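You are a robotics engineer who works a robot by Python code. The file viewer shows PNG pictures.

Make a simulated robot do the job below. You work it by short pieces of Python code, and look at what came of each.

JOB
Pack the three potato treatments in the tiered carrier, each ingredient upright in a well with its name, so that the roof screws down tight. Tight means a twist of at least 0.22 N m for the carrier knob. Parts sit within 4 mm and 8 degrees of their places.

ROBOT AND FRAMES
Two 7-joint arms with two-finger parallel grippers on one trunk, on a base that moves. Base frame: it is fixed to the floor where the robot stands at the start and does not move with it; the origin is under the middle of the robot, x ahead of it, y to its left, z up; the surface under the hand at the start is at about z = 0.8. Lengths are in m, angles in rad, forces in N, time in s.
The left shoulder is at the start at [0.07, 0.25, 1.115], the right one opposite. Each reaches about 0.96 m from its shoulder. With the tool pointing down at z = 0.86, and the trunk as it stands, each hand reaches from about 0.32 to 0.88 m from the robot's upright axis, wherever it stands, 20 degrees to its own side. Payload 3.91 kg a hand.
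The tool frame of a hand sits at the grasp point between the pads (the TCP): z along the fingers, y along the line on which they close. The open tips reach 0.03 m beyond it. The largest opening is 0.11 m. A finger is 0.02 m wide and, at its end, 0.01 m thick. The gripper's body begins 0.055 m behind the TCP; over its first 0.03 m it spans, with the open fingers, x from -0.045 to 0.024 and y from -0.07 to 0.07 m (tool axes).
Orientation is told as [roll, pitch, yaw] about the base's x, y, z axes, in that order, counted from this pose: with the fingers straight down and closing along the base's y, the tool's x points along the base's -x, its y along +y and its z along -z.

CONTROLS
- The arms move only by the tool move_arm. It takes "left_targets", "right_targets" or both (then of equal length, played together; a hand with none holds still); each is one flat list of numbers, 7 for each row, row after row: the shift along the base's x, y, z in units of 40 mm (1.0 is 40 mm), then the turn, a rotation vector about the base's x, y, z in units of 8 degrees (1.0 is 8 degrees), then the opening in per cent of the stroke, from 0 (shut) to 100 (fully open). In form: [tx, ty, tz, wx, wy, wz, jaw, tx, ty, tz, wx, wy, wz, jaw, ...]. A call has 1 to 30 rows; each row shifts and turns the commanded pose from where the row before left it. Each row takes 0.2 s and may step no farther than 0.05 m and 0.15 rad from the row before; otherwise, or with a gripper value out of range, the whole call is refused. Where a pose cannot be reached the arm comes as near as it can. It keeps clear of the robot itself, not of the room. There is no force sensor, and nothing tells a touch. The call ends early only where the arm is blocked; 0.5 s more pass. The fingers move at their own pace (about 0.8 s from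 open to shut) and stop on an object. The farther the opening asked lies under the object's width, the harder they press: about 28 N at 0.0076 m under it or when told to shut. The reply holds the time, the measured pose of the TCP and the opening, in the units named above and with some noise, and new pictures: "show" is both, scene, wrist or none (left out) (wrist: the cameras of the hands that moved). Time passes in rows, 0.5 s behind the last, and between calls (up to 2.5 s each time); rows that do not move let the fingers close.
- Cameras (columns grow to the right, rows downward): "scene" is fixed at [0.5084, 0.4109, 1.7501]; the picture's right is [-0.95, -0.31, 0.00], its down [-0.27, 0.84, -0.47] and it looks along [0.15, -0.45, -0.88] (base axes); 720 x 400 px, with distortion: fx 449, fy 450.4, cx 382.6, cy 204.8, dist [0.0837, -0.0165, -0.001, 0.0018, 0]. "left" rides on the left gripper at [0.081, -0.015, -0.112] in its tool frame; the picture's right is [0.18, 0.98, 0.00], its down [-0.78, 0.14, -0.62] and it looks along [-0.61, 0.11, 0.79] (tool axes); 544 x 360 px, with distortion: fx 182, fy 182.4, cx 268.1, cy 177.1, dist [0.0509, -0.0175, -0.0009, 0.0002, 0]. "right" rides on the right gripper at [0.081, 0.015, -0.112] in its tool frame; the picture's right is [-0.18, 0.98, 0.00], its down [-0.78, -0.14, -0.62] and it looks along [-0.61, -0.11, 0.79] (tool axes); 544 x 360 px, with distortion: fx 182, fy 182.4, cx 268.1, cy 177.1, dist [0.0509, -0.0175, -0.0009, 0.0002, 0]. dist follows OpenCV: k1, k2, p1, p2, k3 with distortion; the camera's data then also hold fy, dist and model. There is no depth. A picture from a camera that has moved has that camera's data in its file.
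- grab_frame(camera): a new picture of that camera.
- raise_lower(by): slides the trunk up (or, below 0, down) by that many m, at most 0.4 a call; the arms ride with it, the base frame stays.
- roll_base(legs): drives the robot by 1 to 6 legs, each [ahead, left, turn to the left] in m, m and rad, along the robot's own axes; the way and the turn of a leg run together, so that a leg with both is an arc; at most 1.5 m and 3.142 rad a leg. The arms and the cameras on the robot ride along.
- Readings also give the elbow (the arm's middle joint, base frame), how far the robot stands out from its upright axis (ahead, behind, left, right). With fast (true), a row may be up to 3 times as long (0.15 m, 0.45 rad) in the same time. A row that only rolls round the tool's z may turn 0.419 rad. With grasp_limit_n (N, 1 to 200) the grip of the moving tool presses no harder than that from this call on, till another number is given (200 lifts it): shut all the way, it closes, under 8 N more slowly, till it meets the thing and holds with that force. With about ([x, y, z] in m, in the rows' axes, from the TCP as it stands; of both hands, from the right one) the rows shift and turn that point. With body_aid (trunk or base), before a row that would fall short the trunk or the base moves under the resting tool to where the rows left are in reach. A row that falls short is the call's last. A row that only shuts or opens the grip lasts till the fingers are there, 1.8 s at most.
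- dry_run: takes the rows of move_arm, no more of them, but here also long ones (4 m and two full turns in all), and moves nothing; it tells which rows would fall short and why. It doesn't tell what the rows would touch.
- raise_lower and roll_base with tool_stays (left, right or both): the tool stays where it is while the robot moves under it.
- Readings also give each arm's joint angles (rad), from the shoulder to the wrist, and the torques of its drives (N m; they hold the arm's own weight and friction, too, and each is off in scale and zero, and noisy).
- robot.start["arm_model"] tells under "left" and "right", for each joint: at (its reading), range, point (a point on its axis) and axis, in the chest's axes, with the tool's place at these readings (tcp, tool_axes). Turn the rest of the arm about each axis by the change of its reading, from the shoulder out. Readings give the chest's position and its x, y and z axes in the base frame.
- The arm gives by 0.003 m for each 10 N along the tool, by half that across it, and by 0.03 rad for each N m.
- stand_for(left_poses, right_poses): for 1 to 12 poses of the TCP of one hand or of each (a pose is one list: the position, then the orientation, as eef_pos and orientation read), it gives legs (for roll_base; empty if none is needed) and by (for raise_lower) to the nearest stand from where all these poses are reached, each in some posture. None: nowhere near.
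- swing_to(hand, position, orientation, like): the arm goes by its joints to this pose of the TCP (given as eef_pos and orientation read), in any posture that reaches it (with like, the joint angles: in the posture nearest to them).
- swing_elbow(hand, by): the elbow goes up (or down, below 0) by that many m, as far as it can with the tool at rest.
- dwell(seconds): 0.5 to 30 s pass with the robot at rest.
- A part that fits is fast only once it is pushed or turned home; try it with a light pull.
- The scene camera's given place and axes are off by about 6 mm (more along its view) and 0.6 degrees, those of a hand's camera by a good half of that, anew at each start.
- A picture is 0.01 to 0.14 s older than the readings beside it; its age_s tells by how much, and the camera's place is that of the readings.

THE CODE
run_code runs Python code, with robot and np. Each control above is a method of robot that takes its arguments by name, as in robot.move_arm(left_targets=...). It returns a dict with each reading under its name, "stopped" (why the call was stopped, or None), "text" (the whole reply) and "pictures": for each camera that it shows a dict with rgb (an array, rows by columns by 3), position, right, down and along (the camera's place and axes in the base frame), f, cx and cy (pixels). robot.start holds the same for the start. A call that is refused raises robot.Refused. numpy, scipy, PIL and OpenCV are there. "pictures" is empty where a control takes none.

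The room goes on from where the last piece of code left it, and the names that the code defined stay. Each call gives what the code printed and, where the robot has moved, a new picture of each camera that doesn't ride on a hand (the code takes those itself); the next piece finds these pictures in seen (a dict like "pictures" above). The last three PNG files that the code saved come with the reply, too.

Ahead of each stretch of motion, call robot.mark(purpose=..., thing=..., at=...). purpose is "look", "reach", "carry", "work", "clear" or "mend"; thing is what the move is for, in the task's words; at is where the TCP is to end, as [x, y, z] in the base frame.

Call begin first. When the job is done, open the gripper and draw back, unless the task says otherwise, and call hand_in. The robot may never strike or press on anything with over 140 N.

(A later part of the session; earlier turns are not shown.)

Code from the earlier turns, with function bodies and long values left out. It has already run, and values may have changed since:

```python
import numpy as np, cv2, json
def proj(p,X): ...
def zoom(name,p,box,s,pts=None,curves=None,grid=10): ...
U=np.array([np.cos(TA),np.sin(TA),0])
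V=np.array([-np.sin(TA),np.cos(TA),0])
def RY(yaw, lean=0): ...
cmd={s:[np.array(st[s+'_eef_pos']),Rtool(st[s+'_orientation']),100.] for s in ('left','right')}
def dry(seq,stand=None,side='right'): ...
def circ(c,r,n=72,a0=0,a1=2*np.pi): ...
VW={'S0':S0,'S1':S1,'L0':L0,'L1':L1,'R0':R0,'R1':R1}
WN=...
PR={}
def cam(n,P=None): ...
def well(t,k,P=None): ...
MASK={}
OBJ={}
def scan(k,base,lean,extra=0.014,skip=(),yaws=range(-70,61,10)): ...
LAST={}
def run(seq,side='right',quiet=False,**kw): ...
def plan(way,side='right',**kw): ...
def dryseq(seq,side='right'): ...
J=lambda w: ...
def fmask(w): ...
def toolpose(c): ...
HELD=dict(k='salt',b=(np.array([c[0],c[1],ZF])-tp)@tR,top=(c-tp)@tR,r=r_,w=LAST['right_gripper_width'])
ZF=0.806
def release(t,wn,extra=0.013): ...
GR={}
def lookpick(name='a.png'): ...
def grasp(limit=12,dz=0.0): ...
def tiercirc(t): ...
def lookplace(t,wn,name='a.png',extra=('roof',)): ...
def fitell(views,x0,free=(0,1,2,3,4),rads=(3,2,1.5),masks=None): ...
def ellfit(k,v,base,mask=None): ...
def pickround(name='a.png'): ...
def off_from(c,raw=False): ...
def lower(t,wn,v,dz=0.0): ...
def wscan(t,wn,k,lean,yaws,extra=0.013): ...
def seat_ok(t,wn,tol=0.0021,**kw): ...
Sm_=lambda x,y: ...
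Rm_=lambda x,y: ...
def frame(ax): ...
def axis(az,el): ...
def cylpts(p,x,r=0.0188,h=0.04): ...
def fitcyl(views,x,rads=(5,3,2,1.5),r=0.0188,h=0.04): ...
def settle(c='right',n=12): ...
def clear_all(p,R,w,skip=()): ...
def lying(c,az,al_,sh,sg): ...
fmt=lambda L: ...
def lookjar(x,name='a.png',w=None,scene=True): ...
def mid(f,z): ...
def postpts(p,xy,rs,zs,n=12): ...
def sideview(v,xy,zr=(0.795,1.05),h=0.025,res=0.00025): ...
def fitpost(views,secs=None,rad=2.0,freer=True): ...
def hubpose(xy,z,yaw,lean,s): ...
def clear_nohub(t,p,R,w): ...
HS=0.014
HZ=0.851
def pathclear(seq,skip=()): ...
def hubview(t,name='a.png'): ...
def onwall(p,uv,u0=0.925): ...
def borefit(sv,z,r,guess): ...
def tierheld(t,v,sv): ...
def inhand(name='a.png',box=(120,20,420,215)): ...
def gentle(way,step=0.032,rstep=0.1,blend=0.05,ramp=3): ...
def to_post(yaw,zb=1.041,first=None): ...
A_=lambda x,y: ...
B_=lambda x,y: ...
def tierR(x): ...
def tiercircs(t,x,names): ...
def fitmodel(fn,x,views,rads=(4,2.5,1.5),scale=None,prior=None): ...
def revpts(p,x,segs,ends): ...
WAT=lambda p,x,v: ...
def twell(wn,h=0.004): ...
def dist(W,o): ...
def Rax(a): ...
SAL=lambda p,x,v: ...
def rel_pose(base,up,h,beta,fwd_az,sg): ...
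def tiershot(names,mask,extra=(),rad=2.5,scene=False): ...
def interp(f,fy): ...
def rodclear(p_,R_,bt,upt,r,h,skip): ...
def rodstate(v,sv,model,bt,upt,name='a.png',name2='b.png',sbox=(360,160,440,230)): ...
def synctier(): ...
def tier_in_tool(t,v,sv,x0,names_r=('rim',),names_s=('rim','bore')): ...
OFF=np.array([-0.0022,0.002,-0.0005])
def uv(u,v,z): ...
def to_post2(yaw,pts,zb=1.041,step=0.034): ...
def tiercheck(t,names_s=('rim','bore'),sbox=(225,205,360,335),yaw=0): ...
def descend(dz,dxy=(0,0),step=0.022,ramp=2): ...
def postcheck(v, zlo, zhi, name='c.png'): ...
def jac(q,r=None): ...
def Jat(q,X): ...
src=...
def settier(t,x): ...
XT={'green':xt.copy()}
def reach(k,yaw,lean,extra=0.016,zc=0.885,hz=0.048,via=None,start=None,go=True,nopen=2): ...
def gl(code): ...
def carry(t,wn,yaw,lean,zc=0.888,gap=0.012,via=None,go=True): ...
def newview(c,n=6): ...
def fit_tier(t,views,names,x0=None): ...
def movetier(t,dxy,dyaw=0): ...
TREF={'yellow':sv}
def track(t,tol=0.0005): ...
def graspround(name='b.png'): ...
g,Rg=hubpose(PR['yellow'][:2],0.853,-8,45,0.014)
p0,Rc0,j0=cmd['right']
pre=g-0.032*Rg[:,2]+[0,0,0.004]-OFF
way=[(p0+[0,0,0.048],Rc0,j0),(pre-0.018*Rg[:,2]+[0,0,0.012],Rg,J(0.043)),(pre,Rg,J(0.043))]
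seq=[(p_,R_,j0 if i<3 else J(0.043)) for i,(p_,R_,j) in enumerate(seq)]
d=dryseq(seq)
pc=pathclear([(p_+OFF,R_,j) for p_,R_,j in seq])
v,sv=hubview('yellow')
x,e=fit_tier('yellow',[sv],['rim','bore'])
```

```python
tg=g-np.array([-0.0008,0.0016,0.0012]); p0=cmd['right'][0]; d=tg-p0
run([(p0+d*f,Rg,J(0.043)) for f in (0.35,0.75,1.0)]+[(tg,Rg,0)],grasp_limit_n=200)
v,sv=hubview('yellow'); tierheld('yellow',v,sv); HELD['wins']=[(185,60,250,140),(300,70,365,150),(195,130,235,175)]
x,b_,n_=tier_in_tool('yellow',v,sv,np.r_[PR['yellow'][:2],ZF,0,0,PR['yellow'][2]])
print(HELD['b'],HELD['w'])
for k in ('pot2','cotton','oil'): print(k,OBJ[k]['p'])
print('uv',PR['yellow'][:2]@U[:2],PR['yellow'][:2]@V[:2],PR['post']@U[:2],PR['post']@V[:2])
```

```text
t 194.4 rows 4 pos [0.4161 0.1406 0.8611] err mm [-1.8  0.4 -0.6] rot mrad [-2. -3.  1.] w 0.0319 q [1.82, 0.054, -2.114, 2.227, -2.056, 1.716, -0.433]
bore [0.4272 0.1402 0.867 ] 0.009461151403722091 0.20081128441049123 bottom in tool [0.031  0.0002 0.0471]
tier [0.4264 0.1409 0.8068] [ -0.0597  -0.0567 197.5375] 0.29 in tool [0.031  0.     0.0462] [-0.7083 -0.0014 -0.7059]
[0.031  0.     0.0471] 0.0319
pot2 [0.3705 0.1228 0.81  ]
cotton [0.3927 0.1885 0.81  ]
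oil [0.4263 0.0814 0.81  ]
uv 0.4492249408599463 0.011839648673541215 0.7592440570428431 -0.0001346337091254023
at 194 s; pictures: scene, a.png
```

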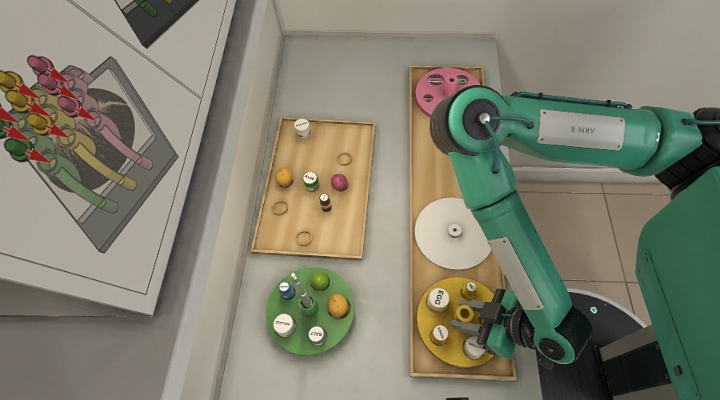

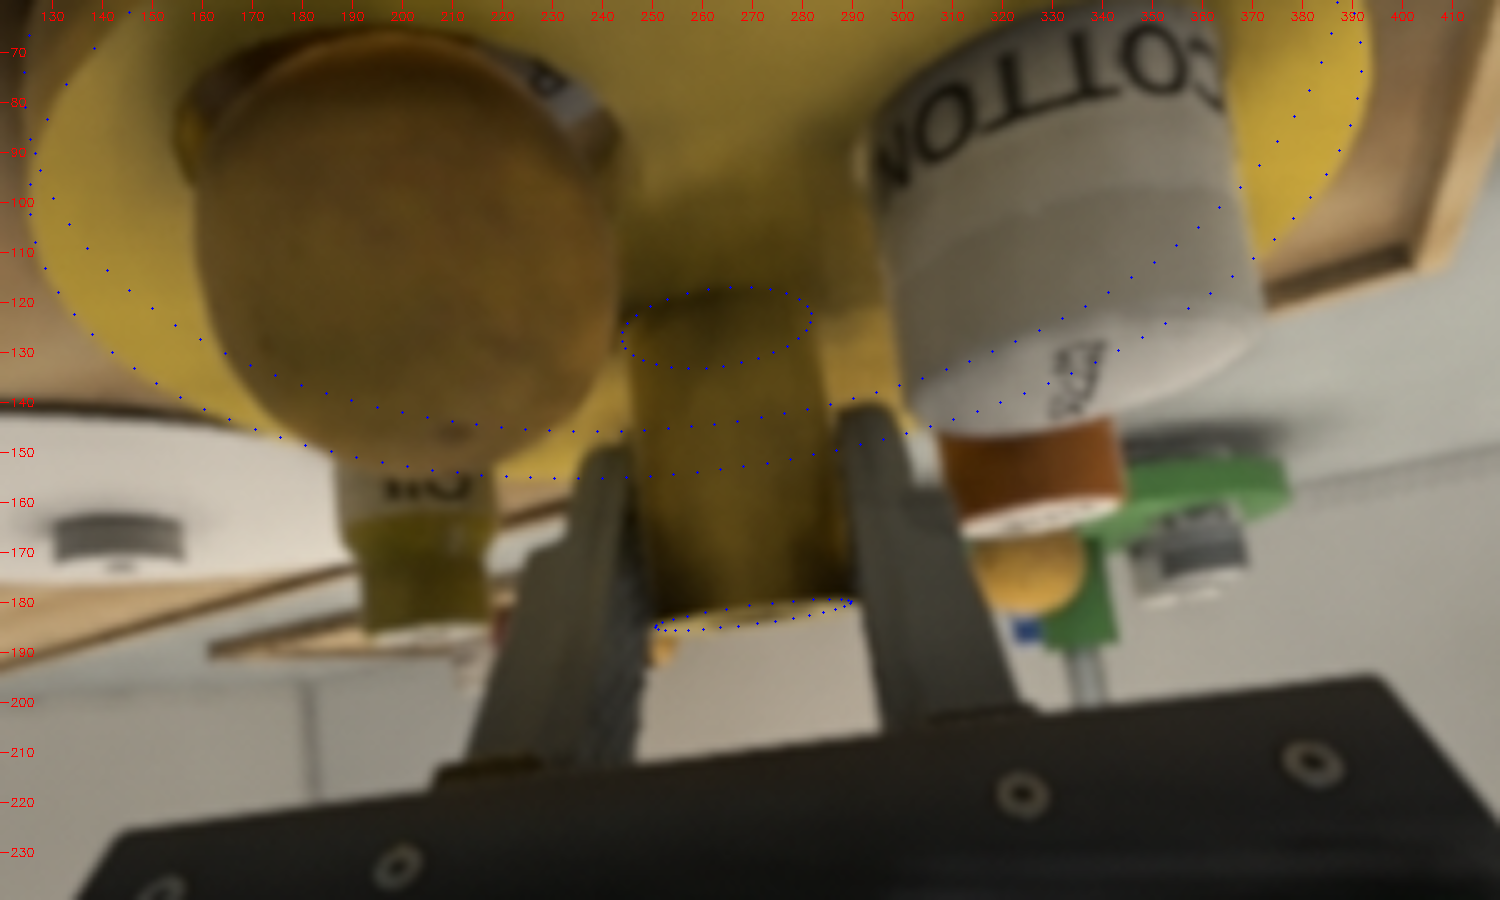

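```python
HELD['b']=np.array([0.031,0,0.0467])
seq=to_post2(25,[(uv(0.451,0.012,0.842),0.03),(uv(0.555,0.008,0.885),0.4),(uv(0.635,0.003,1.062),0.85)])
robot.mark(purpose='carry',thing='yellow tier',at=[0.718,0.213,0.927])
run(seq)
assert LAST['right_gripper_width']>0.03
v,sv,Bc,Bsn=tiercheck('yellow',sbox=(215,195,360,335))
```

```text
17 every row is in reach [(21, 'roof'), (29, 'roof'), (44, 'roof'), (56, 'roof'), (69, 'pot3'), (58, 'pot3'), (66, 'pot3'), (79, 'post'), (68, 'post'), (56, 'post'), (41, 'post'), (26, 'post'), (25, 'post'), (20, 'post'), (16, 'post'), (14, 'post'), (16, 'post')] [90, 98, 107, 117, 132, 140, 142, 153, 142, 131, 121, 107, 87, 63, 46, 41, 41]
t 198.3 rows 17 pos [0.7168 0.2132 1.0966] err mm [-2.6  1.8  0.2] rot mrad [-6. -2. -3.] w 0.0319 q [2.068, 0.426, -1.963, 1.599, -1.868, 1.028, -1.908]
shift in hand px [(12, -1, 0.5), (0, 0, 0.82), (0, 0, 0.74)]
bottom-post: cam [-0.0006  0.001   1.0434] reading [-0.0003 -0.0005  1.0417] scene [-0.0012 -0.0007  1.0425] 0.19
at 198 s; pictures: scene, a.png, b.png
```

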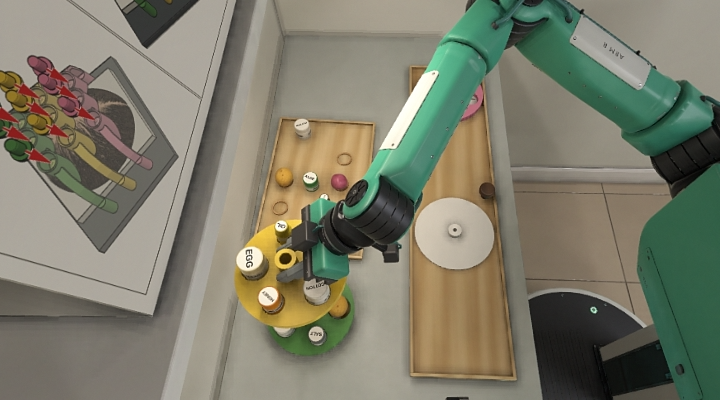

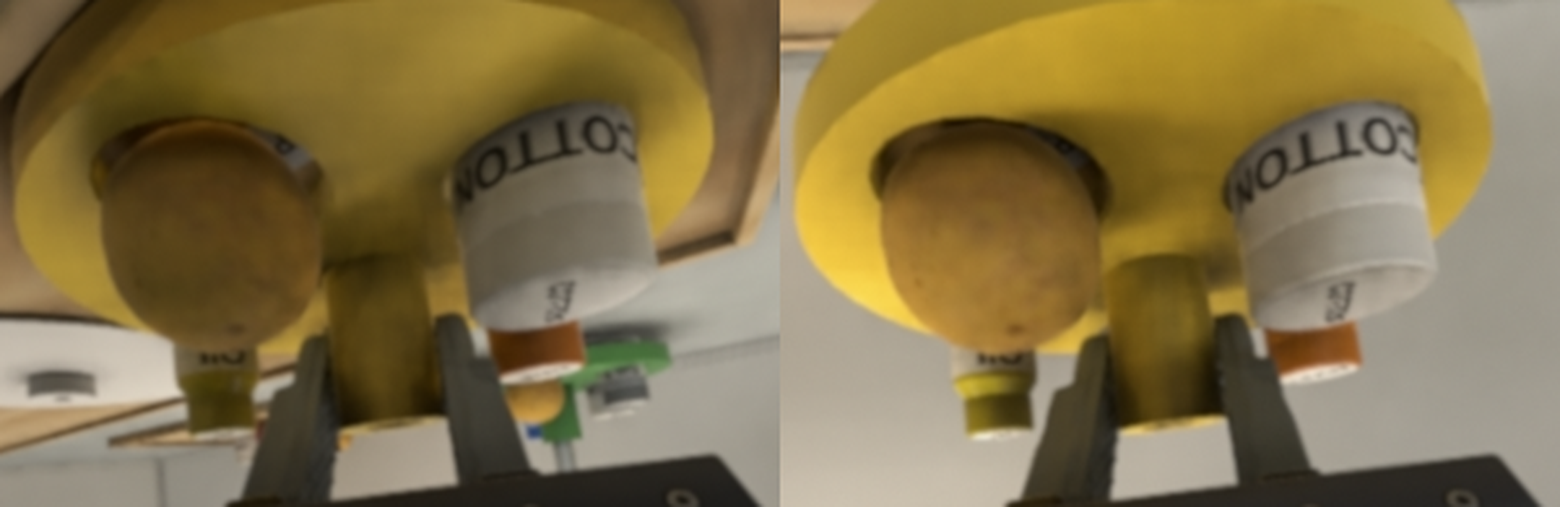

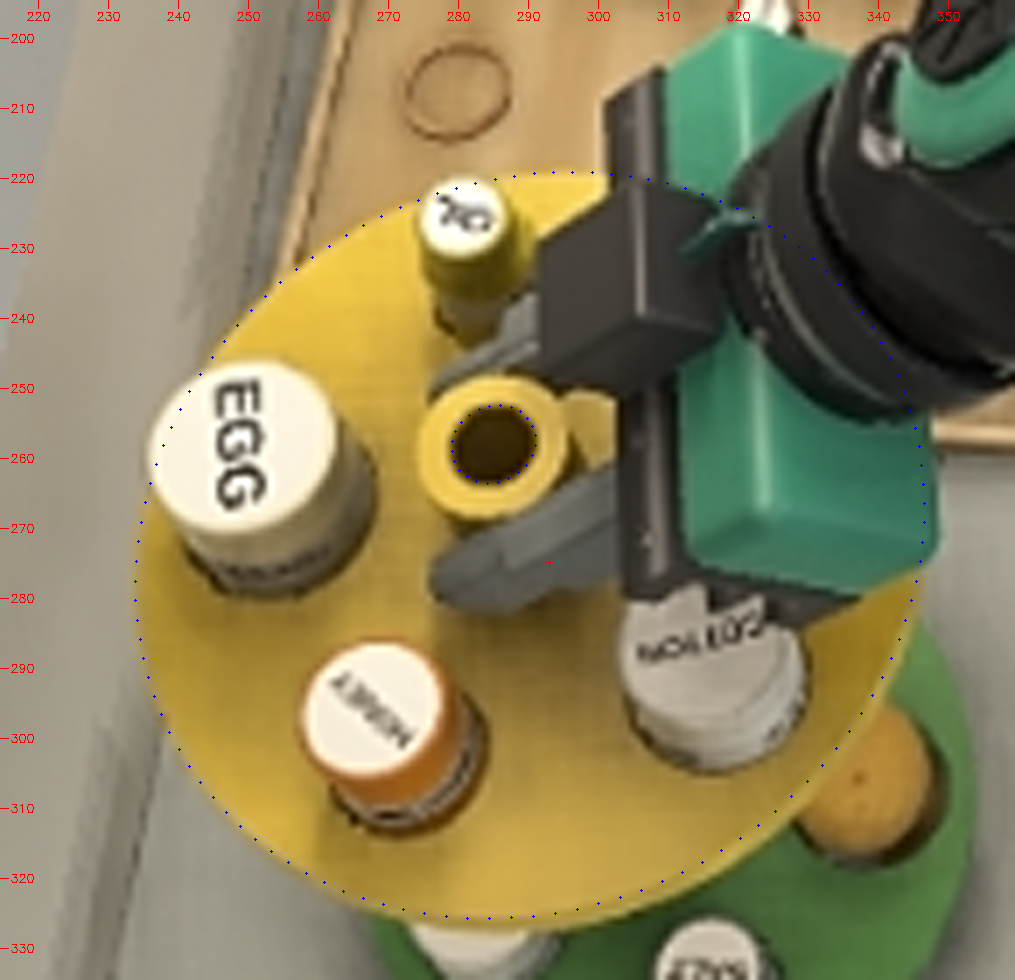

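```python
descend(0.943-1.0425,dxy=(0.0009,0.0008),step=0.024)
v,sv,Bc,Bsn=tiercheck('yellow',sbox=(235,220,360,345)); postcheck(v,1.0,1.03); print(LAST['right_joint torques'])
```

```text
t 200.0 rows 6 pos [0.7174 0.2149 0.9954] err mm [-2.9  2.7 -1.5] rot mrad [-6. -2. -5.] w 0.0319 q [1.941, 0.414, -2.035, 1.635, -2.063, 0.958, -1.747]
shift in hand px [(3, -1, 0.54), (0, 0, 0.84), (0, 0, 0.79)]
bottom-post: cam [0.0009 0.0014 0.9412] reading [0.0004 0.0012 0.9405] scene [0.     0.0011 0.9408] 0.2
[27.1, -3.0, 7.47, -3.6, -0.93, -0.32, 0.15]
at 200 s; pictures: scene, a.png, b.png, c.png
```

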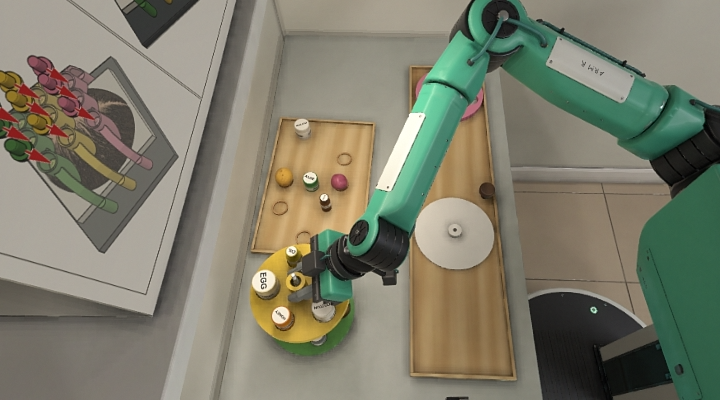

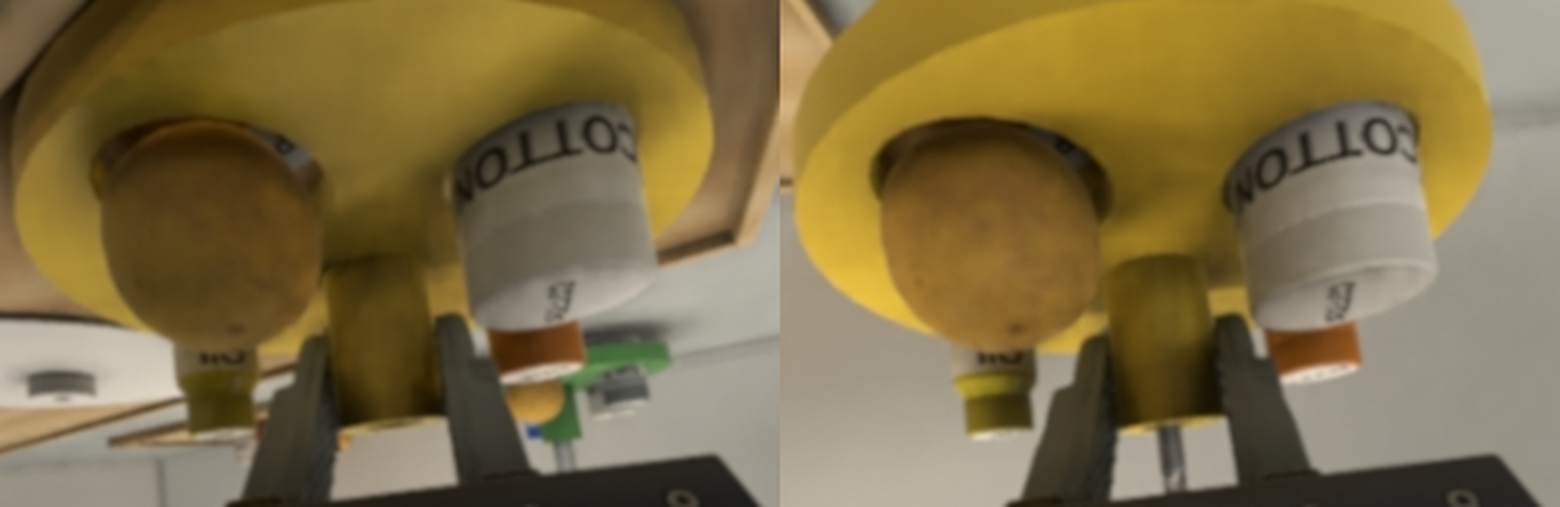

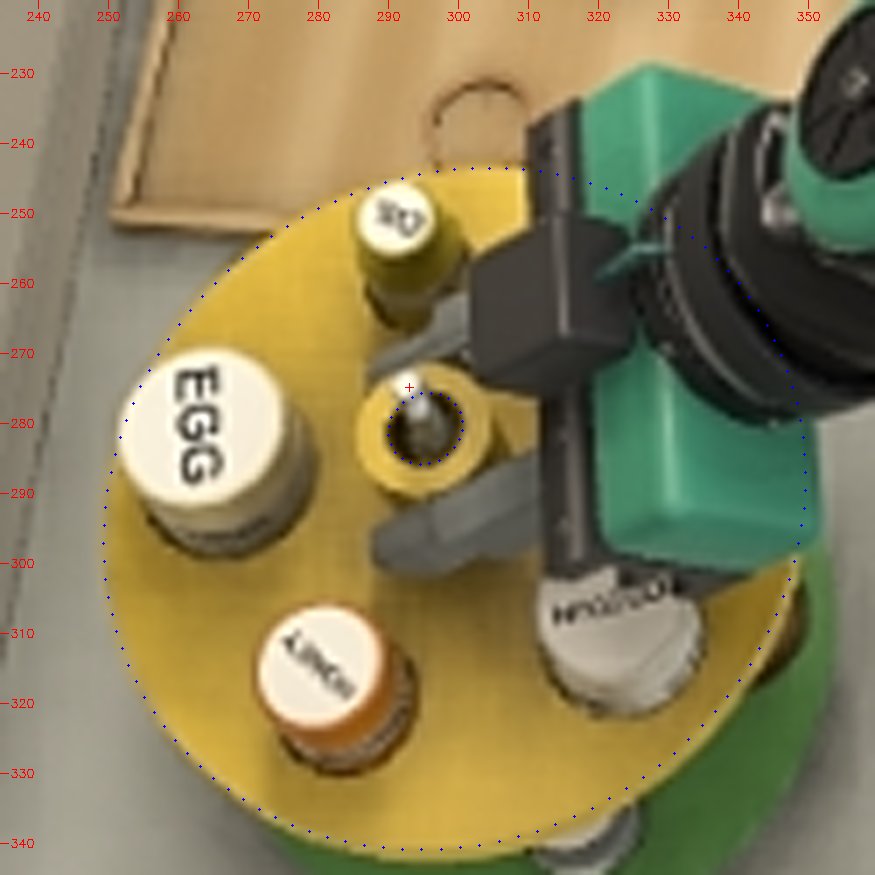

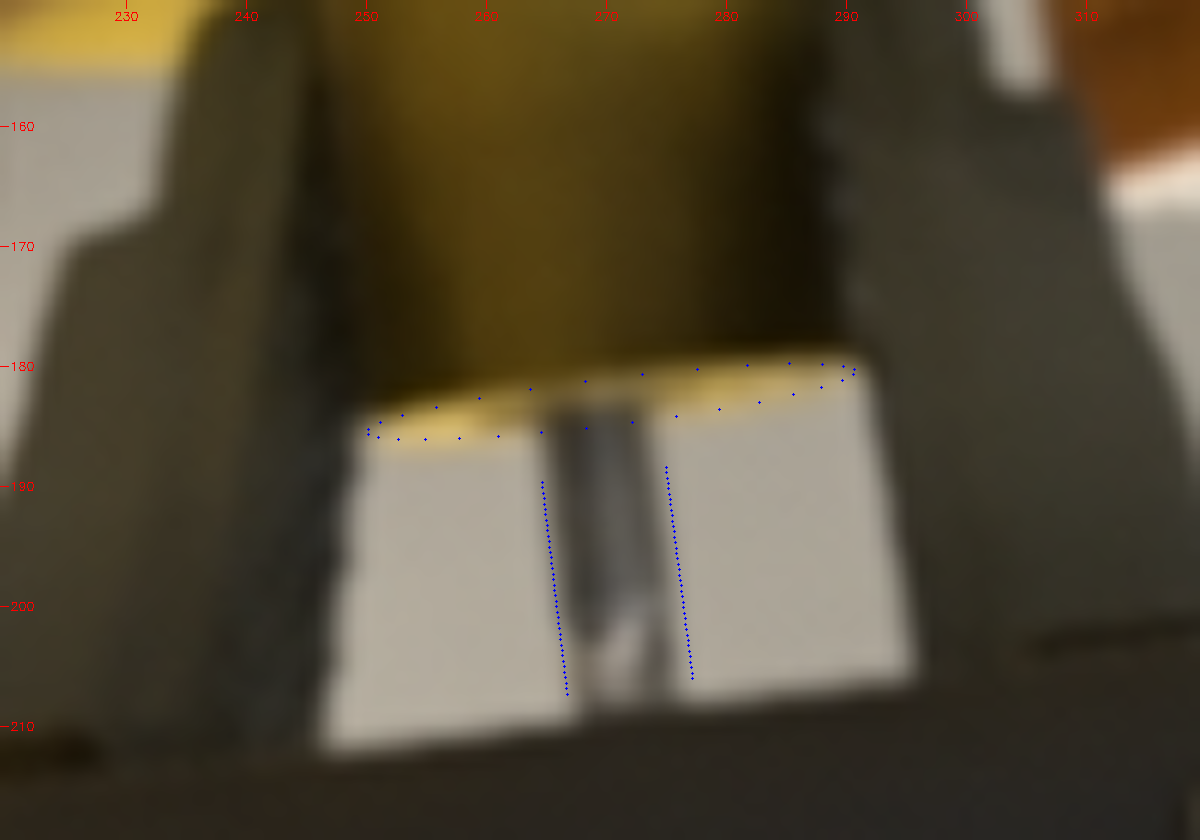

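```python
descend(0.8725-0.9408,dxy=(-0.0001,-0.0011),step=0.018,ramp=3)
print(LAST['right_joint torques'])
v,sv,Bc,Bsn=tiercheck('yellow',sbox=(240,230,365,355))
```

```text
t 201.7 rows 7 pos [0.7173 0.2137 0.9316] err mm [-2.9  2.6  3. ] rot mrad [-0. -6. -1.] w 0.0319 q [1.843, 0.403, -2.075, 1.63, -2.208, 0.918, -1.644]
[23.12, -2.79, 4.81, -2.18, -0.36, -0.32, 0.08]
shift in hand px [(2, 0, 0.57), (0, 1, 0.84), (0, 0, 0.81)]
bottom-post: cam [-0.0002  0.0002  0.8784] reading [0.0005 0.0003 0.8767] scene [-0.0034  0.0025  0.8865] 0.26
at 202 s; pictures: scene, a.png, b.png
```

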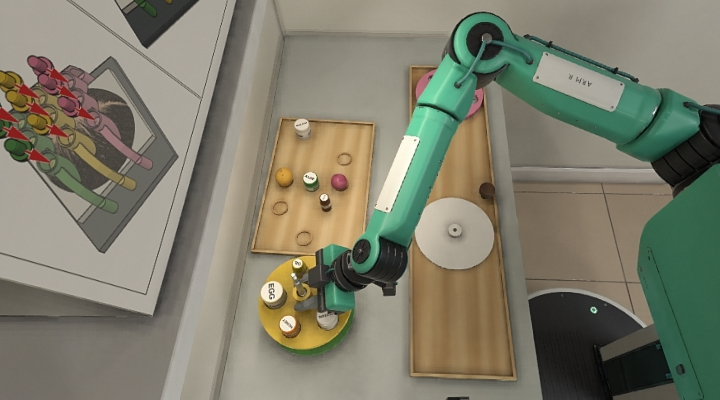

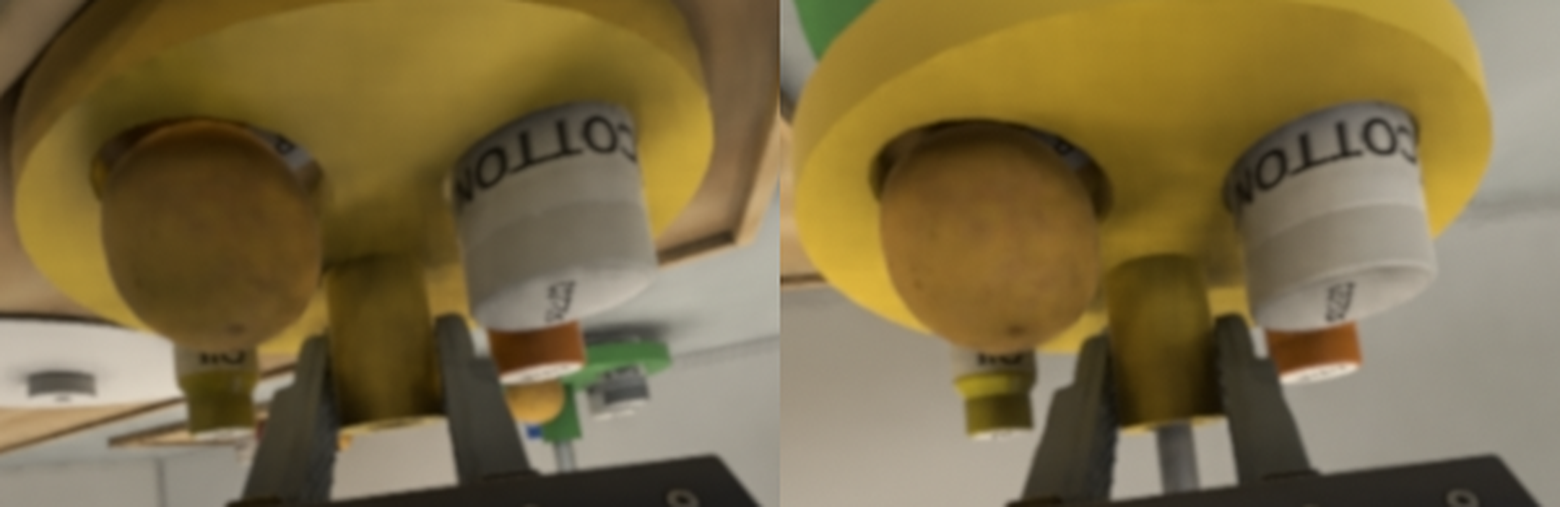

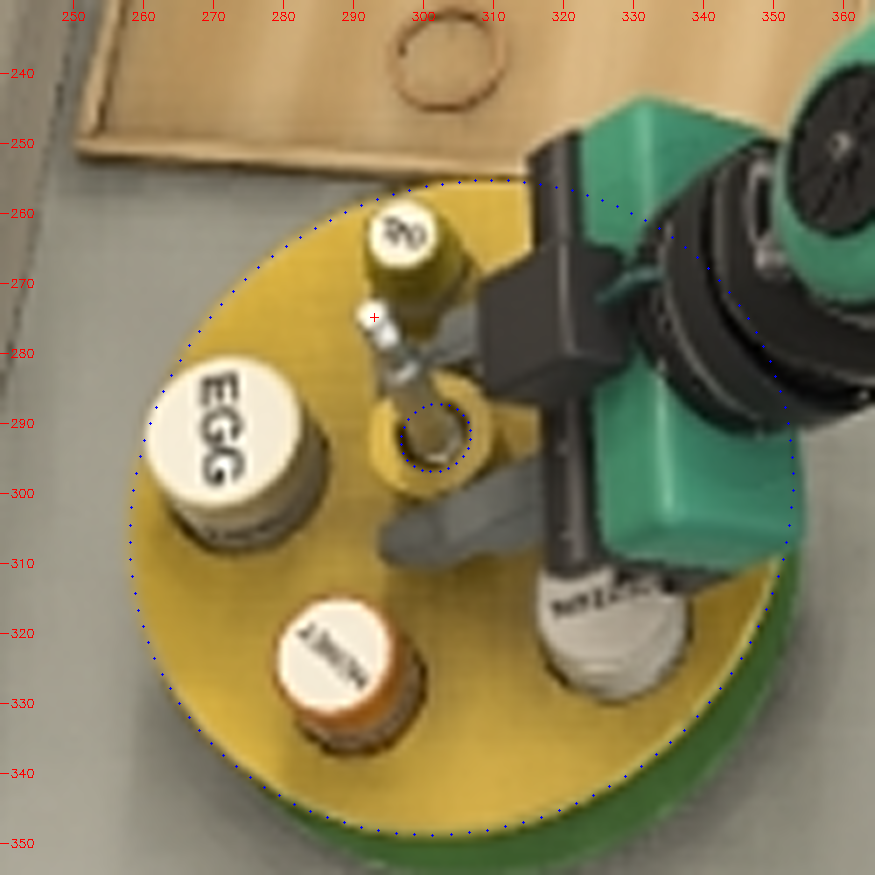

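```python
p0,Rc0,_=cmd['right']
robot.mark(purpose='clear',thing='yellow tier',at=[0.717,0.214,0.931])
run([(p0+[0,0,0.0025],Rc0,J(0.043))])
print(LAST['right_joint torques'])
p=inhand(); v=newview('right',4); MASK[v]=fmask(0.043); sv=newview('scene')
x,b_,n_=tier_in_tool('yellow',v,sv,np.r_[PR['post'],0.876,0,0,0],names_s=('bore',))
low=[k for k in VW if k[0]=='R' and 78<=int(k[1:])<=82]; print(low)
p=cam(low[0]); q=proj(p,np.r_[PR['post'],0.83]).round().astype(int)
zoom('b.png',p,(q[0]-30,q[1]-30,q[0]+55,q[1]+45),14,curves=[proj(p,circ(np.r_[PR['post'],z],r,n)) for z,r,n in ((0.812,.09,90),(0.8245,.09,90),(0.873,.0165,20))],pts=proj(p,circ(np.r_[PR['post'],0.8],0.0712,24)))
```

```text
t 202.4 rows 1 pos [0.7175 0.2139 0.9297] err mm [-2.7  2.8 -1.4] rot mrad [-0. -6. -1.] w 0.0432 q [1.841, 0.403, -2.075, 1.632, -2.21, 0.916, -1.642]
[26.34, -3.33, 6.49, -2.02, -0.48, -0.1, 0.14]
shift in hand px [(2, 1, 0.57), (1, 1, 0.79), (2, -8, 0.4)]
tier [0.7274 0.2174 0.8781] [-0.268   0.1444 -0.1642] 0.25 in tool [0.031  0.0005 0.0456] [-0.7135 -0.0021 -0.7006]
['R78', 'R79', 'R80', 'R81', 'R82']
at 202 s; pictures: scene, a.png, b.png
```

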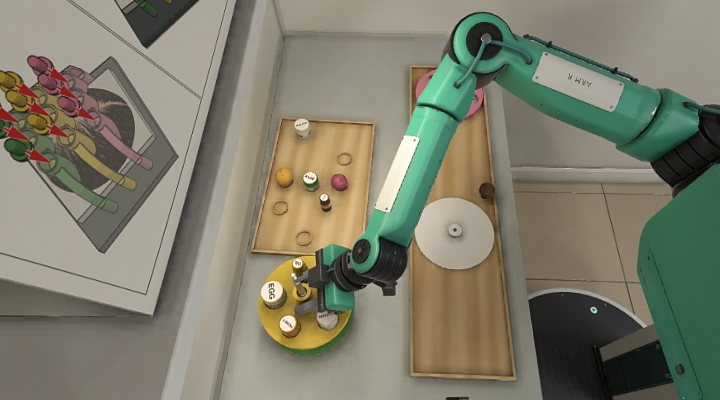

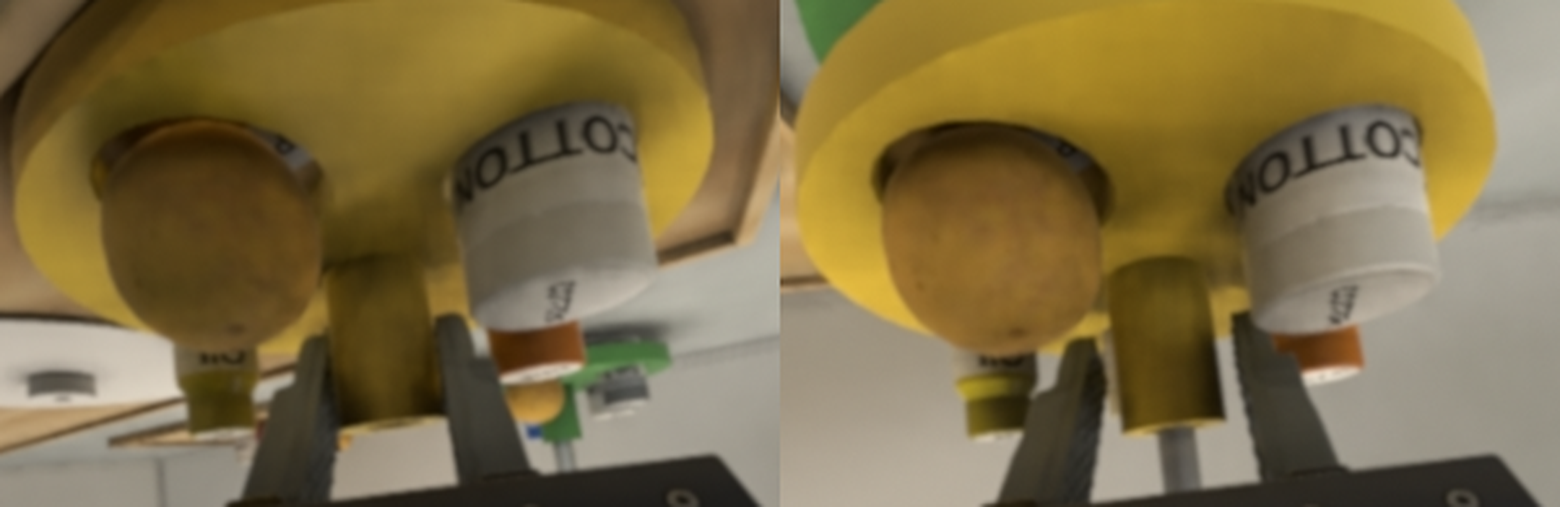

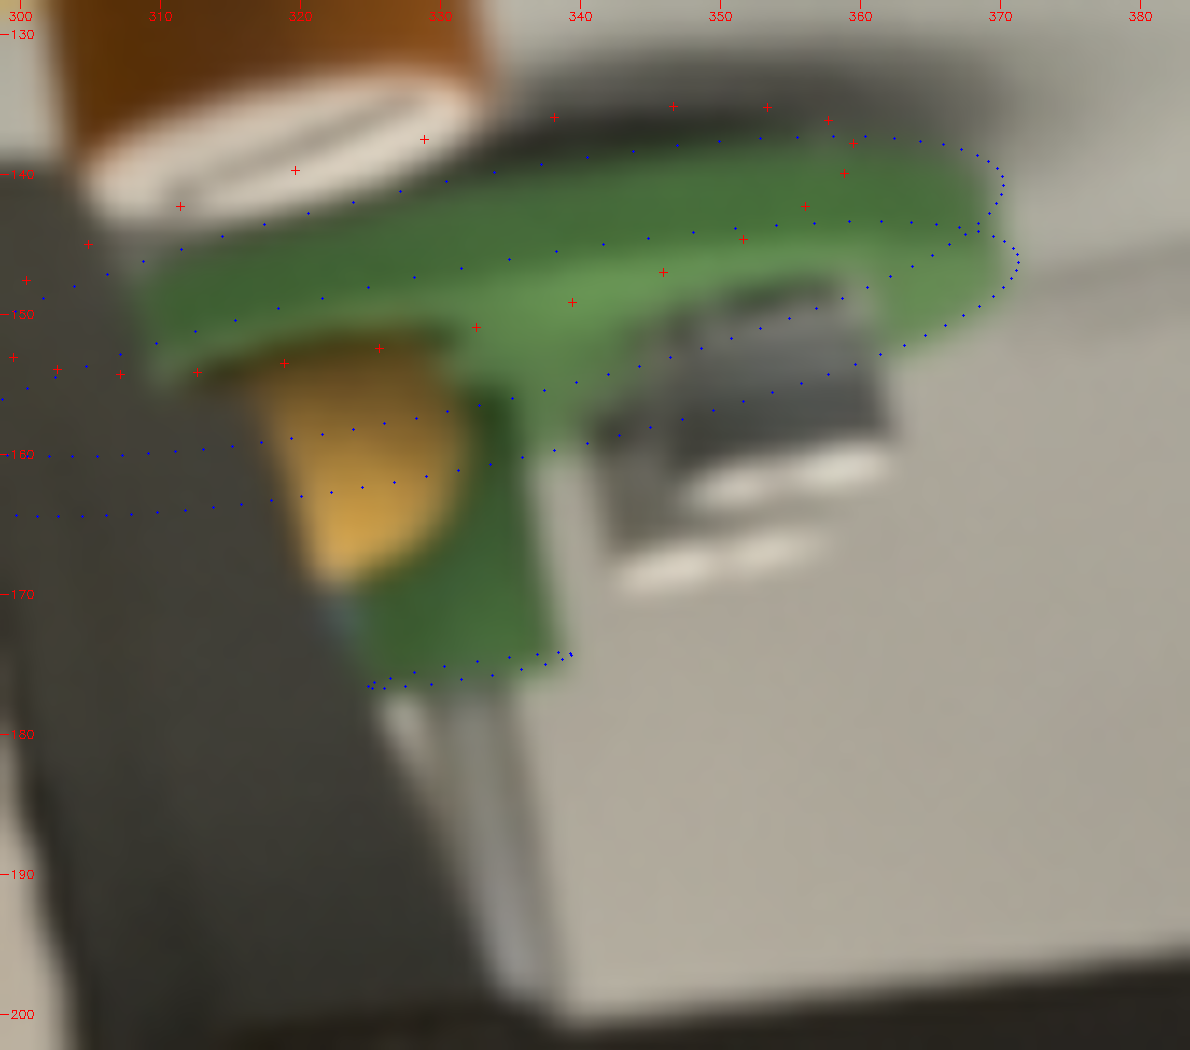

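```python
XT['green'][2]=0.814; settier('green',XT['green'])
x0=np.r_[PR['post'],0.8765,0,0,PR['yellow'][2]+np.radians(33)]; nm=['bore','top_egg:egg','top_honey:honey','top_oil:oil']
x,e=fitmodel(lambda p,x,v_:tiercircs('yellow',x,nm),x0,[sv],rads=(3,2),prior=(x0,np.array([.001,.001,.0003,.002,.002,.05]))); print(x,np.degrees(x[5]),e)
x[:2]=PR['post']; x[3:5]=0; XT['yellow']=x.copy(); settier('yellow',x)
for k in ['brown','onion','aloe','pot1']:
    for ln in ((0,) if k!='pot1' else (14,)): print(k,ln,scan(k,OBJ[k]['p'],ln,0.016))
print('jarA',scan('jarA',OBJ['jarA']['p'],14,0.016))
for wn,k,ln in [('brown','brown',0),('onion','onion',0),('aloe','aloe',0),('potato','pot1',14),('white','jarA',14)]:
    print(wn,np.round(well('pink',wn),3)); _=wscan('pink',wn,k,ln,range(-90,71,10))
```

```text
[ 0.7274  0.2171  0.8765 -0.0001  0.0003  4.0198] 230.32018812930355 0.32
brown 0 -70:30 -60:26 -50:21 -40:18 -30:16 -20:16 -10:18 0:18 10:16 20:17 30:19 40:20 50:21 60:20
onion 0 -70:7alo -60:6alo -50:7alo -40:11 -30:14 -20:12 -10:13 0:12 10:12 20:15 30:20 40:27 50:30 60:23
aloe 0 -70:10 -60:10 -50:11 -40:13 -30:18 -20:23 -10:29 0:34 10:28 20:23 30:20 40:19 50:19 60:14
pot1 14 -70:-7wal -60:-6wal -50:-3wal -40:2wal -30:9 -20:17 -10:26 0:31 10:37 20:34 30:29 40:23 50:16 60:10
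jarA -70:23 -60:24 -50:27 -40:32 -30:39 -20:47 -10:56 0:61 10:67 20:69 30:63 40:58 50:51 60:42
brown [ 0.65  -0.408  0.819]
-90:12tier -80:9tier -70:9tier -60:10tier -50:10tier -40:9tier -30:9tier -20:12tier -10:17tier 0:22tier 10:28tier 20:31tier 30:35tier 40:34tier 50:31tier 60:27tier 70:22tier
onion [ 0.648 -0.477  0.819]
-90:10tier -80:17tier -70:24tier -60:29tier -50:33tier -40:38tier -30:36tier -20:31tier -10:26tier 0:21tier 10:14tier 20:8tier 30:3tier 40:1tier 50:2tier 60:2tier 70:1tier
aloe [ 0.582 -0.497  0.819]
-90:30tier -80:26tier -70:20tier -60:13tier -50:8tier -40:4tier -30:4tier -20:4tier -10:4tier 0:4tier 10:7tier 20:12tier 30:19tier 40:25tier 50:29tier 60:34tier 70:38tier
potato [ 0.584 -0.385  0.819]
-90:30tier -80:36tier -70:37tier -60:32tier -50:27tier -40:22tier -30:15tier -20:9tier -10:5tier 0:2tier 10:-0tier 20:-0tier 30:-2tier 40:-4tier 50:-1tier 60:5tier 70:12tier
white [ 0.542 -0.44   0.819]
-90:2tier -80:3tier -70:6tier -60:8tier -50:13tier -40:18tier -30:24tier -20:29tier -10:34tier 0:37tier 10:32tier 20:28tier 30:23tier 40:17tier 50:11tier 60:7tier 70:5tier
at 202 s; pictures: none, as the robot has not moved
```

```python
TREF['pink']=None
p0,Rc0,j0=cmd['right']
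stw=[(p0-0.06*Rc0[:,2],Rc0,j0),(np.array([0.69,0.075,0.965]),RY(18,22),j0)]
reach('brown',10,0,start=stw,nopen=4); p=lookpick()
sv=newview('scene'); TREF['pink']=sv
x,e=fit_tier('pink',[sv],['rim','bore','brown','potato','white']); print('pink scene-map',np.round((x[:2]-PR['pink'][:2])*1000,1),np.degrees(x[5]-PR['pink'][2]),e)
print(LAST['right_elbow'])
```

```text
clearance (np.float64(16.3), 'onion') (np.float64(35.8), 'onion')
10 every row is in reach [('tier_y', 5), ('pot2', 17), ('pot2', 17), ('pot2', 15), ('pot2', 40), ('tier_y', 56), ('tier_y', 73), ('onion', 73), ('onion', 44), ('onion', 36)]
t 205.4 rows 10 pos [ 0.7907 -0.021   0.9032] err mm [-0.6  0.2  0.7] rot mrad [ 3. -5.  0.] w 0.0395 q [1.796, 0.639, -2.054, 1.196, -1.271, 1.314, -2.492]
median px 0.671
median px 0.568
R85 ['brown'] [-0.     -0.0001  0.     -0.0001  0.      0.    ] off [-0.0015  0.0013 -0.0007]
brown seen - map [-0.6  0.   0. ] 0.009448117781516479 0.18618174129724807
pink scene-map [-0.3  0.1] 0.05808215194866667 0.17
[0.5272, -0.2725, 1.1832]
at 205 s; pictures: scene, a.png
```

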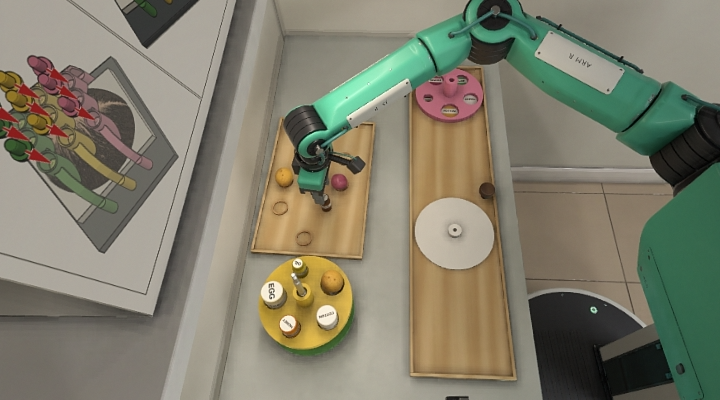

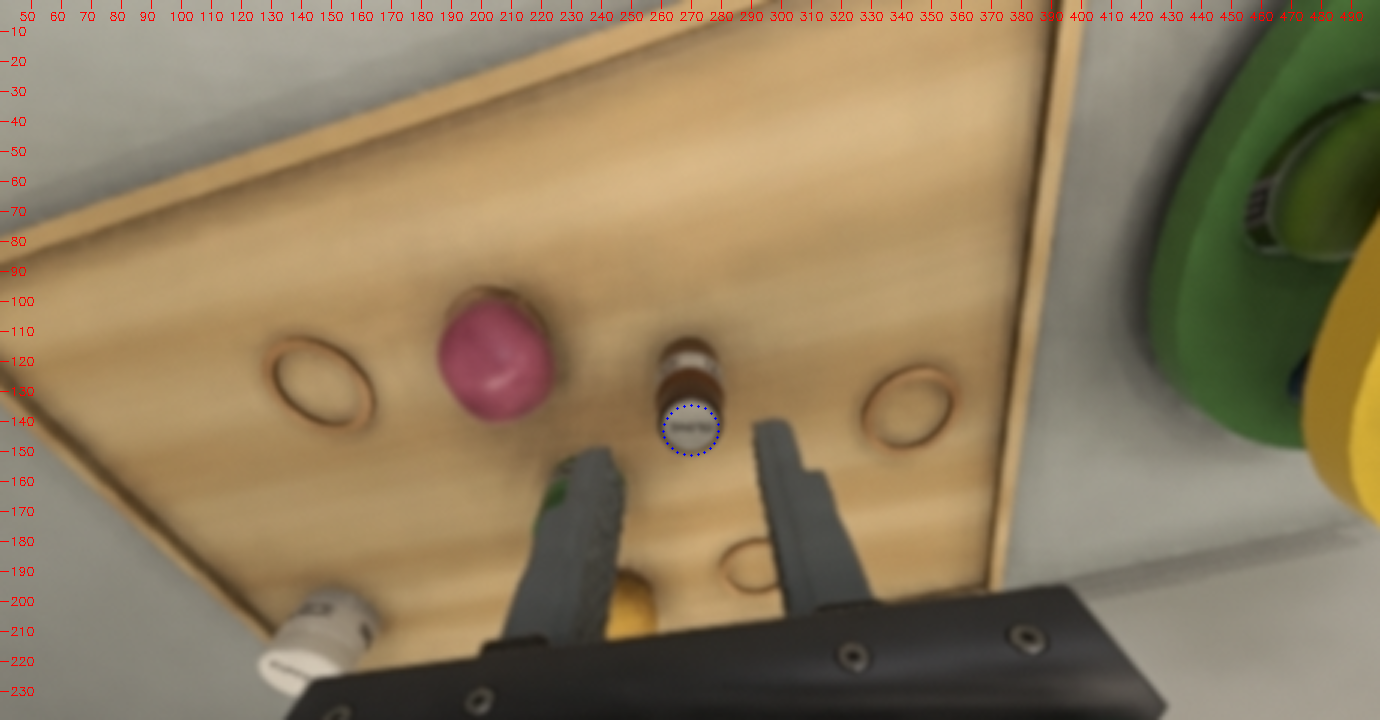

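```python
p=grasp()
carry('pink','brown',8,0,zc=0.868)
lookplace('pink','brown',extra=()); print(LAST['right_elbow'])
```

```text
t 207.4 rows 5 pos [ 0.7892 -0.0185  0.854 ] err mm [-0.9  2.  -0.7] rot mrad [2. 1. 1.] w 0.0226 q [1.719, 0.627, -2.056, 1.182, -1.297, 1.251, -2.487]
median px 0.3
median px 0.3
moved by grip [ 1.2 -0.4] fit 0.16
R87 [] bottom in tool [-0.0003  0.0001  0.048 ] planned [0.    0.    0.048]
14 every row is in reach hand ('onion', 27) load [37, 40, 24, 24, 42, 72, 109, 134, 101, 70, 51, 50, 27, 12]
t 211.3 rows 14 pos [ 0.6503 -0.408   0.8823] err mm [-1.4  2.1  3.2] rot mrad [-2. -0.  3.] w 0.0227 q [2.007, 1.562, -2.11, 1.644, -1.578, 1.464, -2.854]
median px 0.367
median px 0.335
R88 [-0.0011  0.0005  0.0002  0.0004  0.0008  0.0005] off [-0.0017  0.0017  0.0009] bottom - well [ 0.0013 -0.0009  0.0156]
top moved in hand (mm, if level) [0.1 0.  0. ] fit 0.19 bottom at [ 0.6511 -0.4089  0.8341]
[0.3067, -0.543, 1.1117]
at 211 s; pictures: scene, a.png
```

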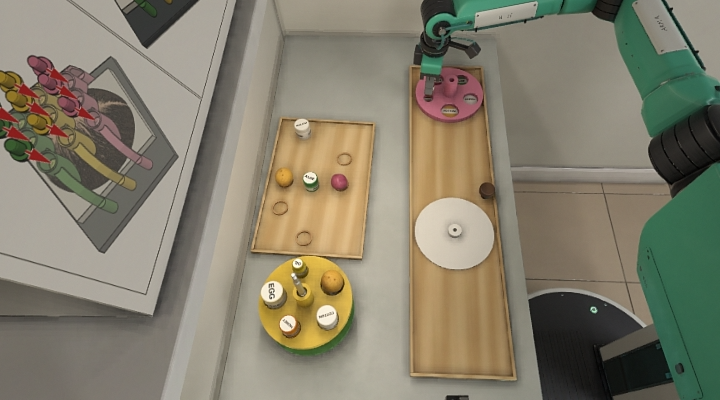

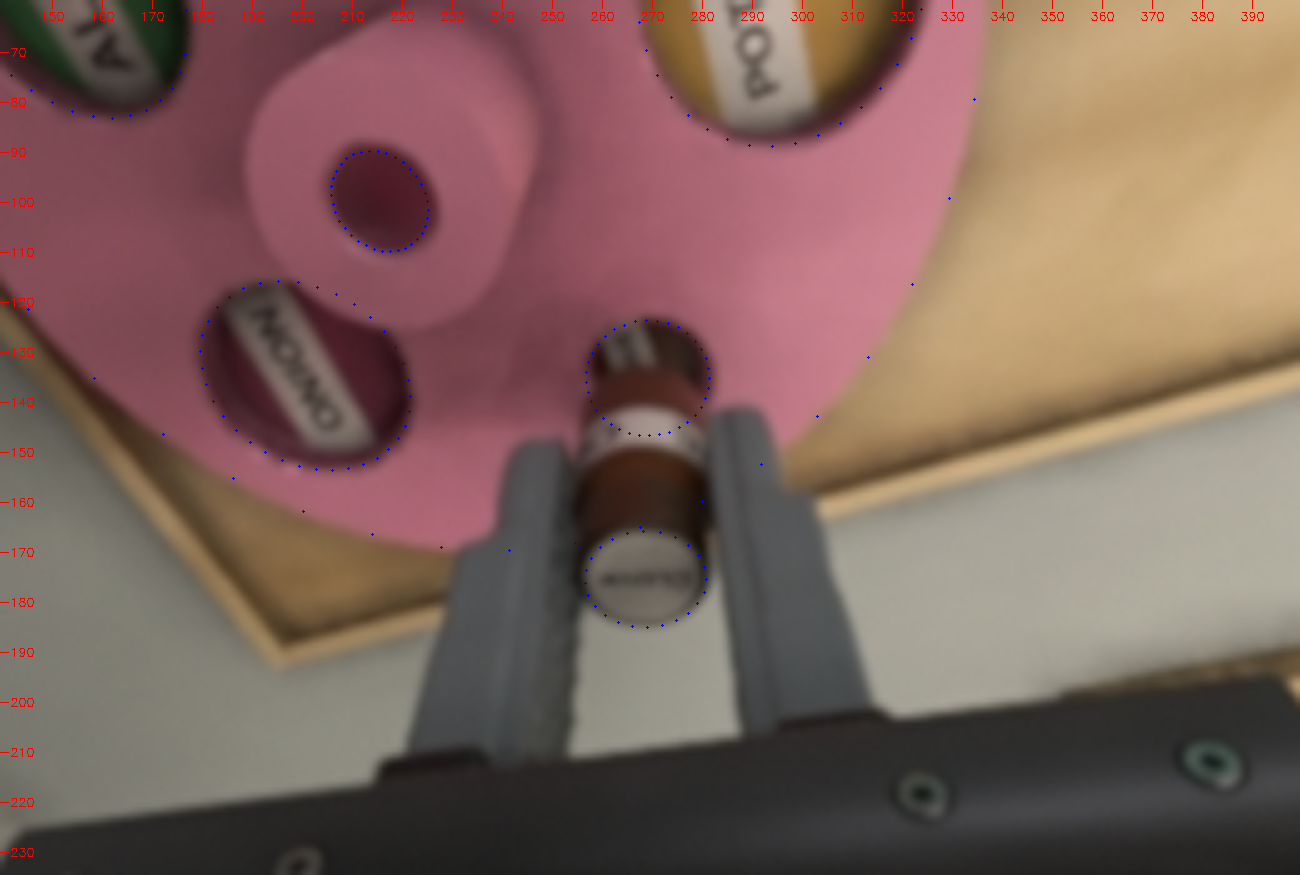

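```python
def relerr(t,wn,v):
    full={o['placed'][1] for o in OBJ.values() if o.get('placed') and o['placed'][0]==t}
    nm=['rim','bore']+[w for w in WN[t] if w not in full]
    x0=np.r_[PR[t][:2],ZF,0,0,PR[t][2]]
    x,e=fitmodel(lambda p,x,v_:tiercircs(t,x,nm),x0,[v],rads=(3,2,1.5),prior=(x0,np.array([.003,.003,.002,.003,.003,.02])))
    a=WN[t].index(wn)*2*np.pi/5; W=x[:3]+tierR(x)@[.059*np.cos(a),.059*np.sin(a),.0125]
    tp,tR=toolpose(cam(v)); d=tp+tR@HELD['b']-W; print('tier-map',np.round((x[:3]-x0[:3])*1000,1),round(np.degrees(x[5]-x0[5]),2),e,'bottom-well',np.round(d*1000,1)); return d
print(PR['wr_brown'])
d=relerr('pink','brown',GR['vp'])
p0,Rc0,_=cmd['right']; dd=np.r_[-d[:2]*0.8,0.004-d[2]]
run([(p0+dd*[1,1,.6],Rc0,0),(p0+dd,Rc0,0)])
v=lookplace('pink','brown',extra=()); d=relerr('pink','brown',v)
```

```text
[0.0126]
tier-map [ 0.2  0.4 -0. ] -0.25 0.25 bottom-well [ 1.1 -1.4 16.2]
t 212.3 rows 2 pos [ 0.6488 -0.4069  0.869 ] err mm [-2.   2.1  2.2] rot mrad [-2. -0.  3.] w 0.0227 q [1.983, 1.562, -2.121, 1.649, -1.581, 1.431, -2.848]
median px 0.37
median px 0.383
R89 [-0.     -0.0004  0.     -0.0007 -0.0008  0.    ] off [-0.0021  0.0019  0.0006] bottom - well [-0.0007  0.0007  0.0025]
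top moved in hand (mm, if level) [ 0.1 -0.1  0. ] fit 0.18 bottom at [ 0.649  -0.4073  0.8211]
tier-map [0.1 0.2 0. ] -0.18 0.24 bottom-well [-0.8  0.4  2.9]
at 212 s; pictures: scene, a.png
```

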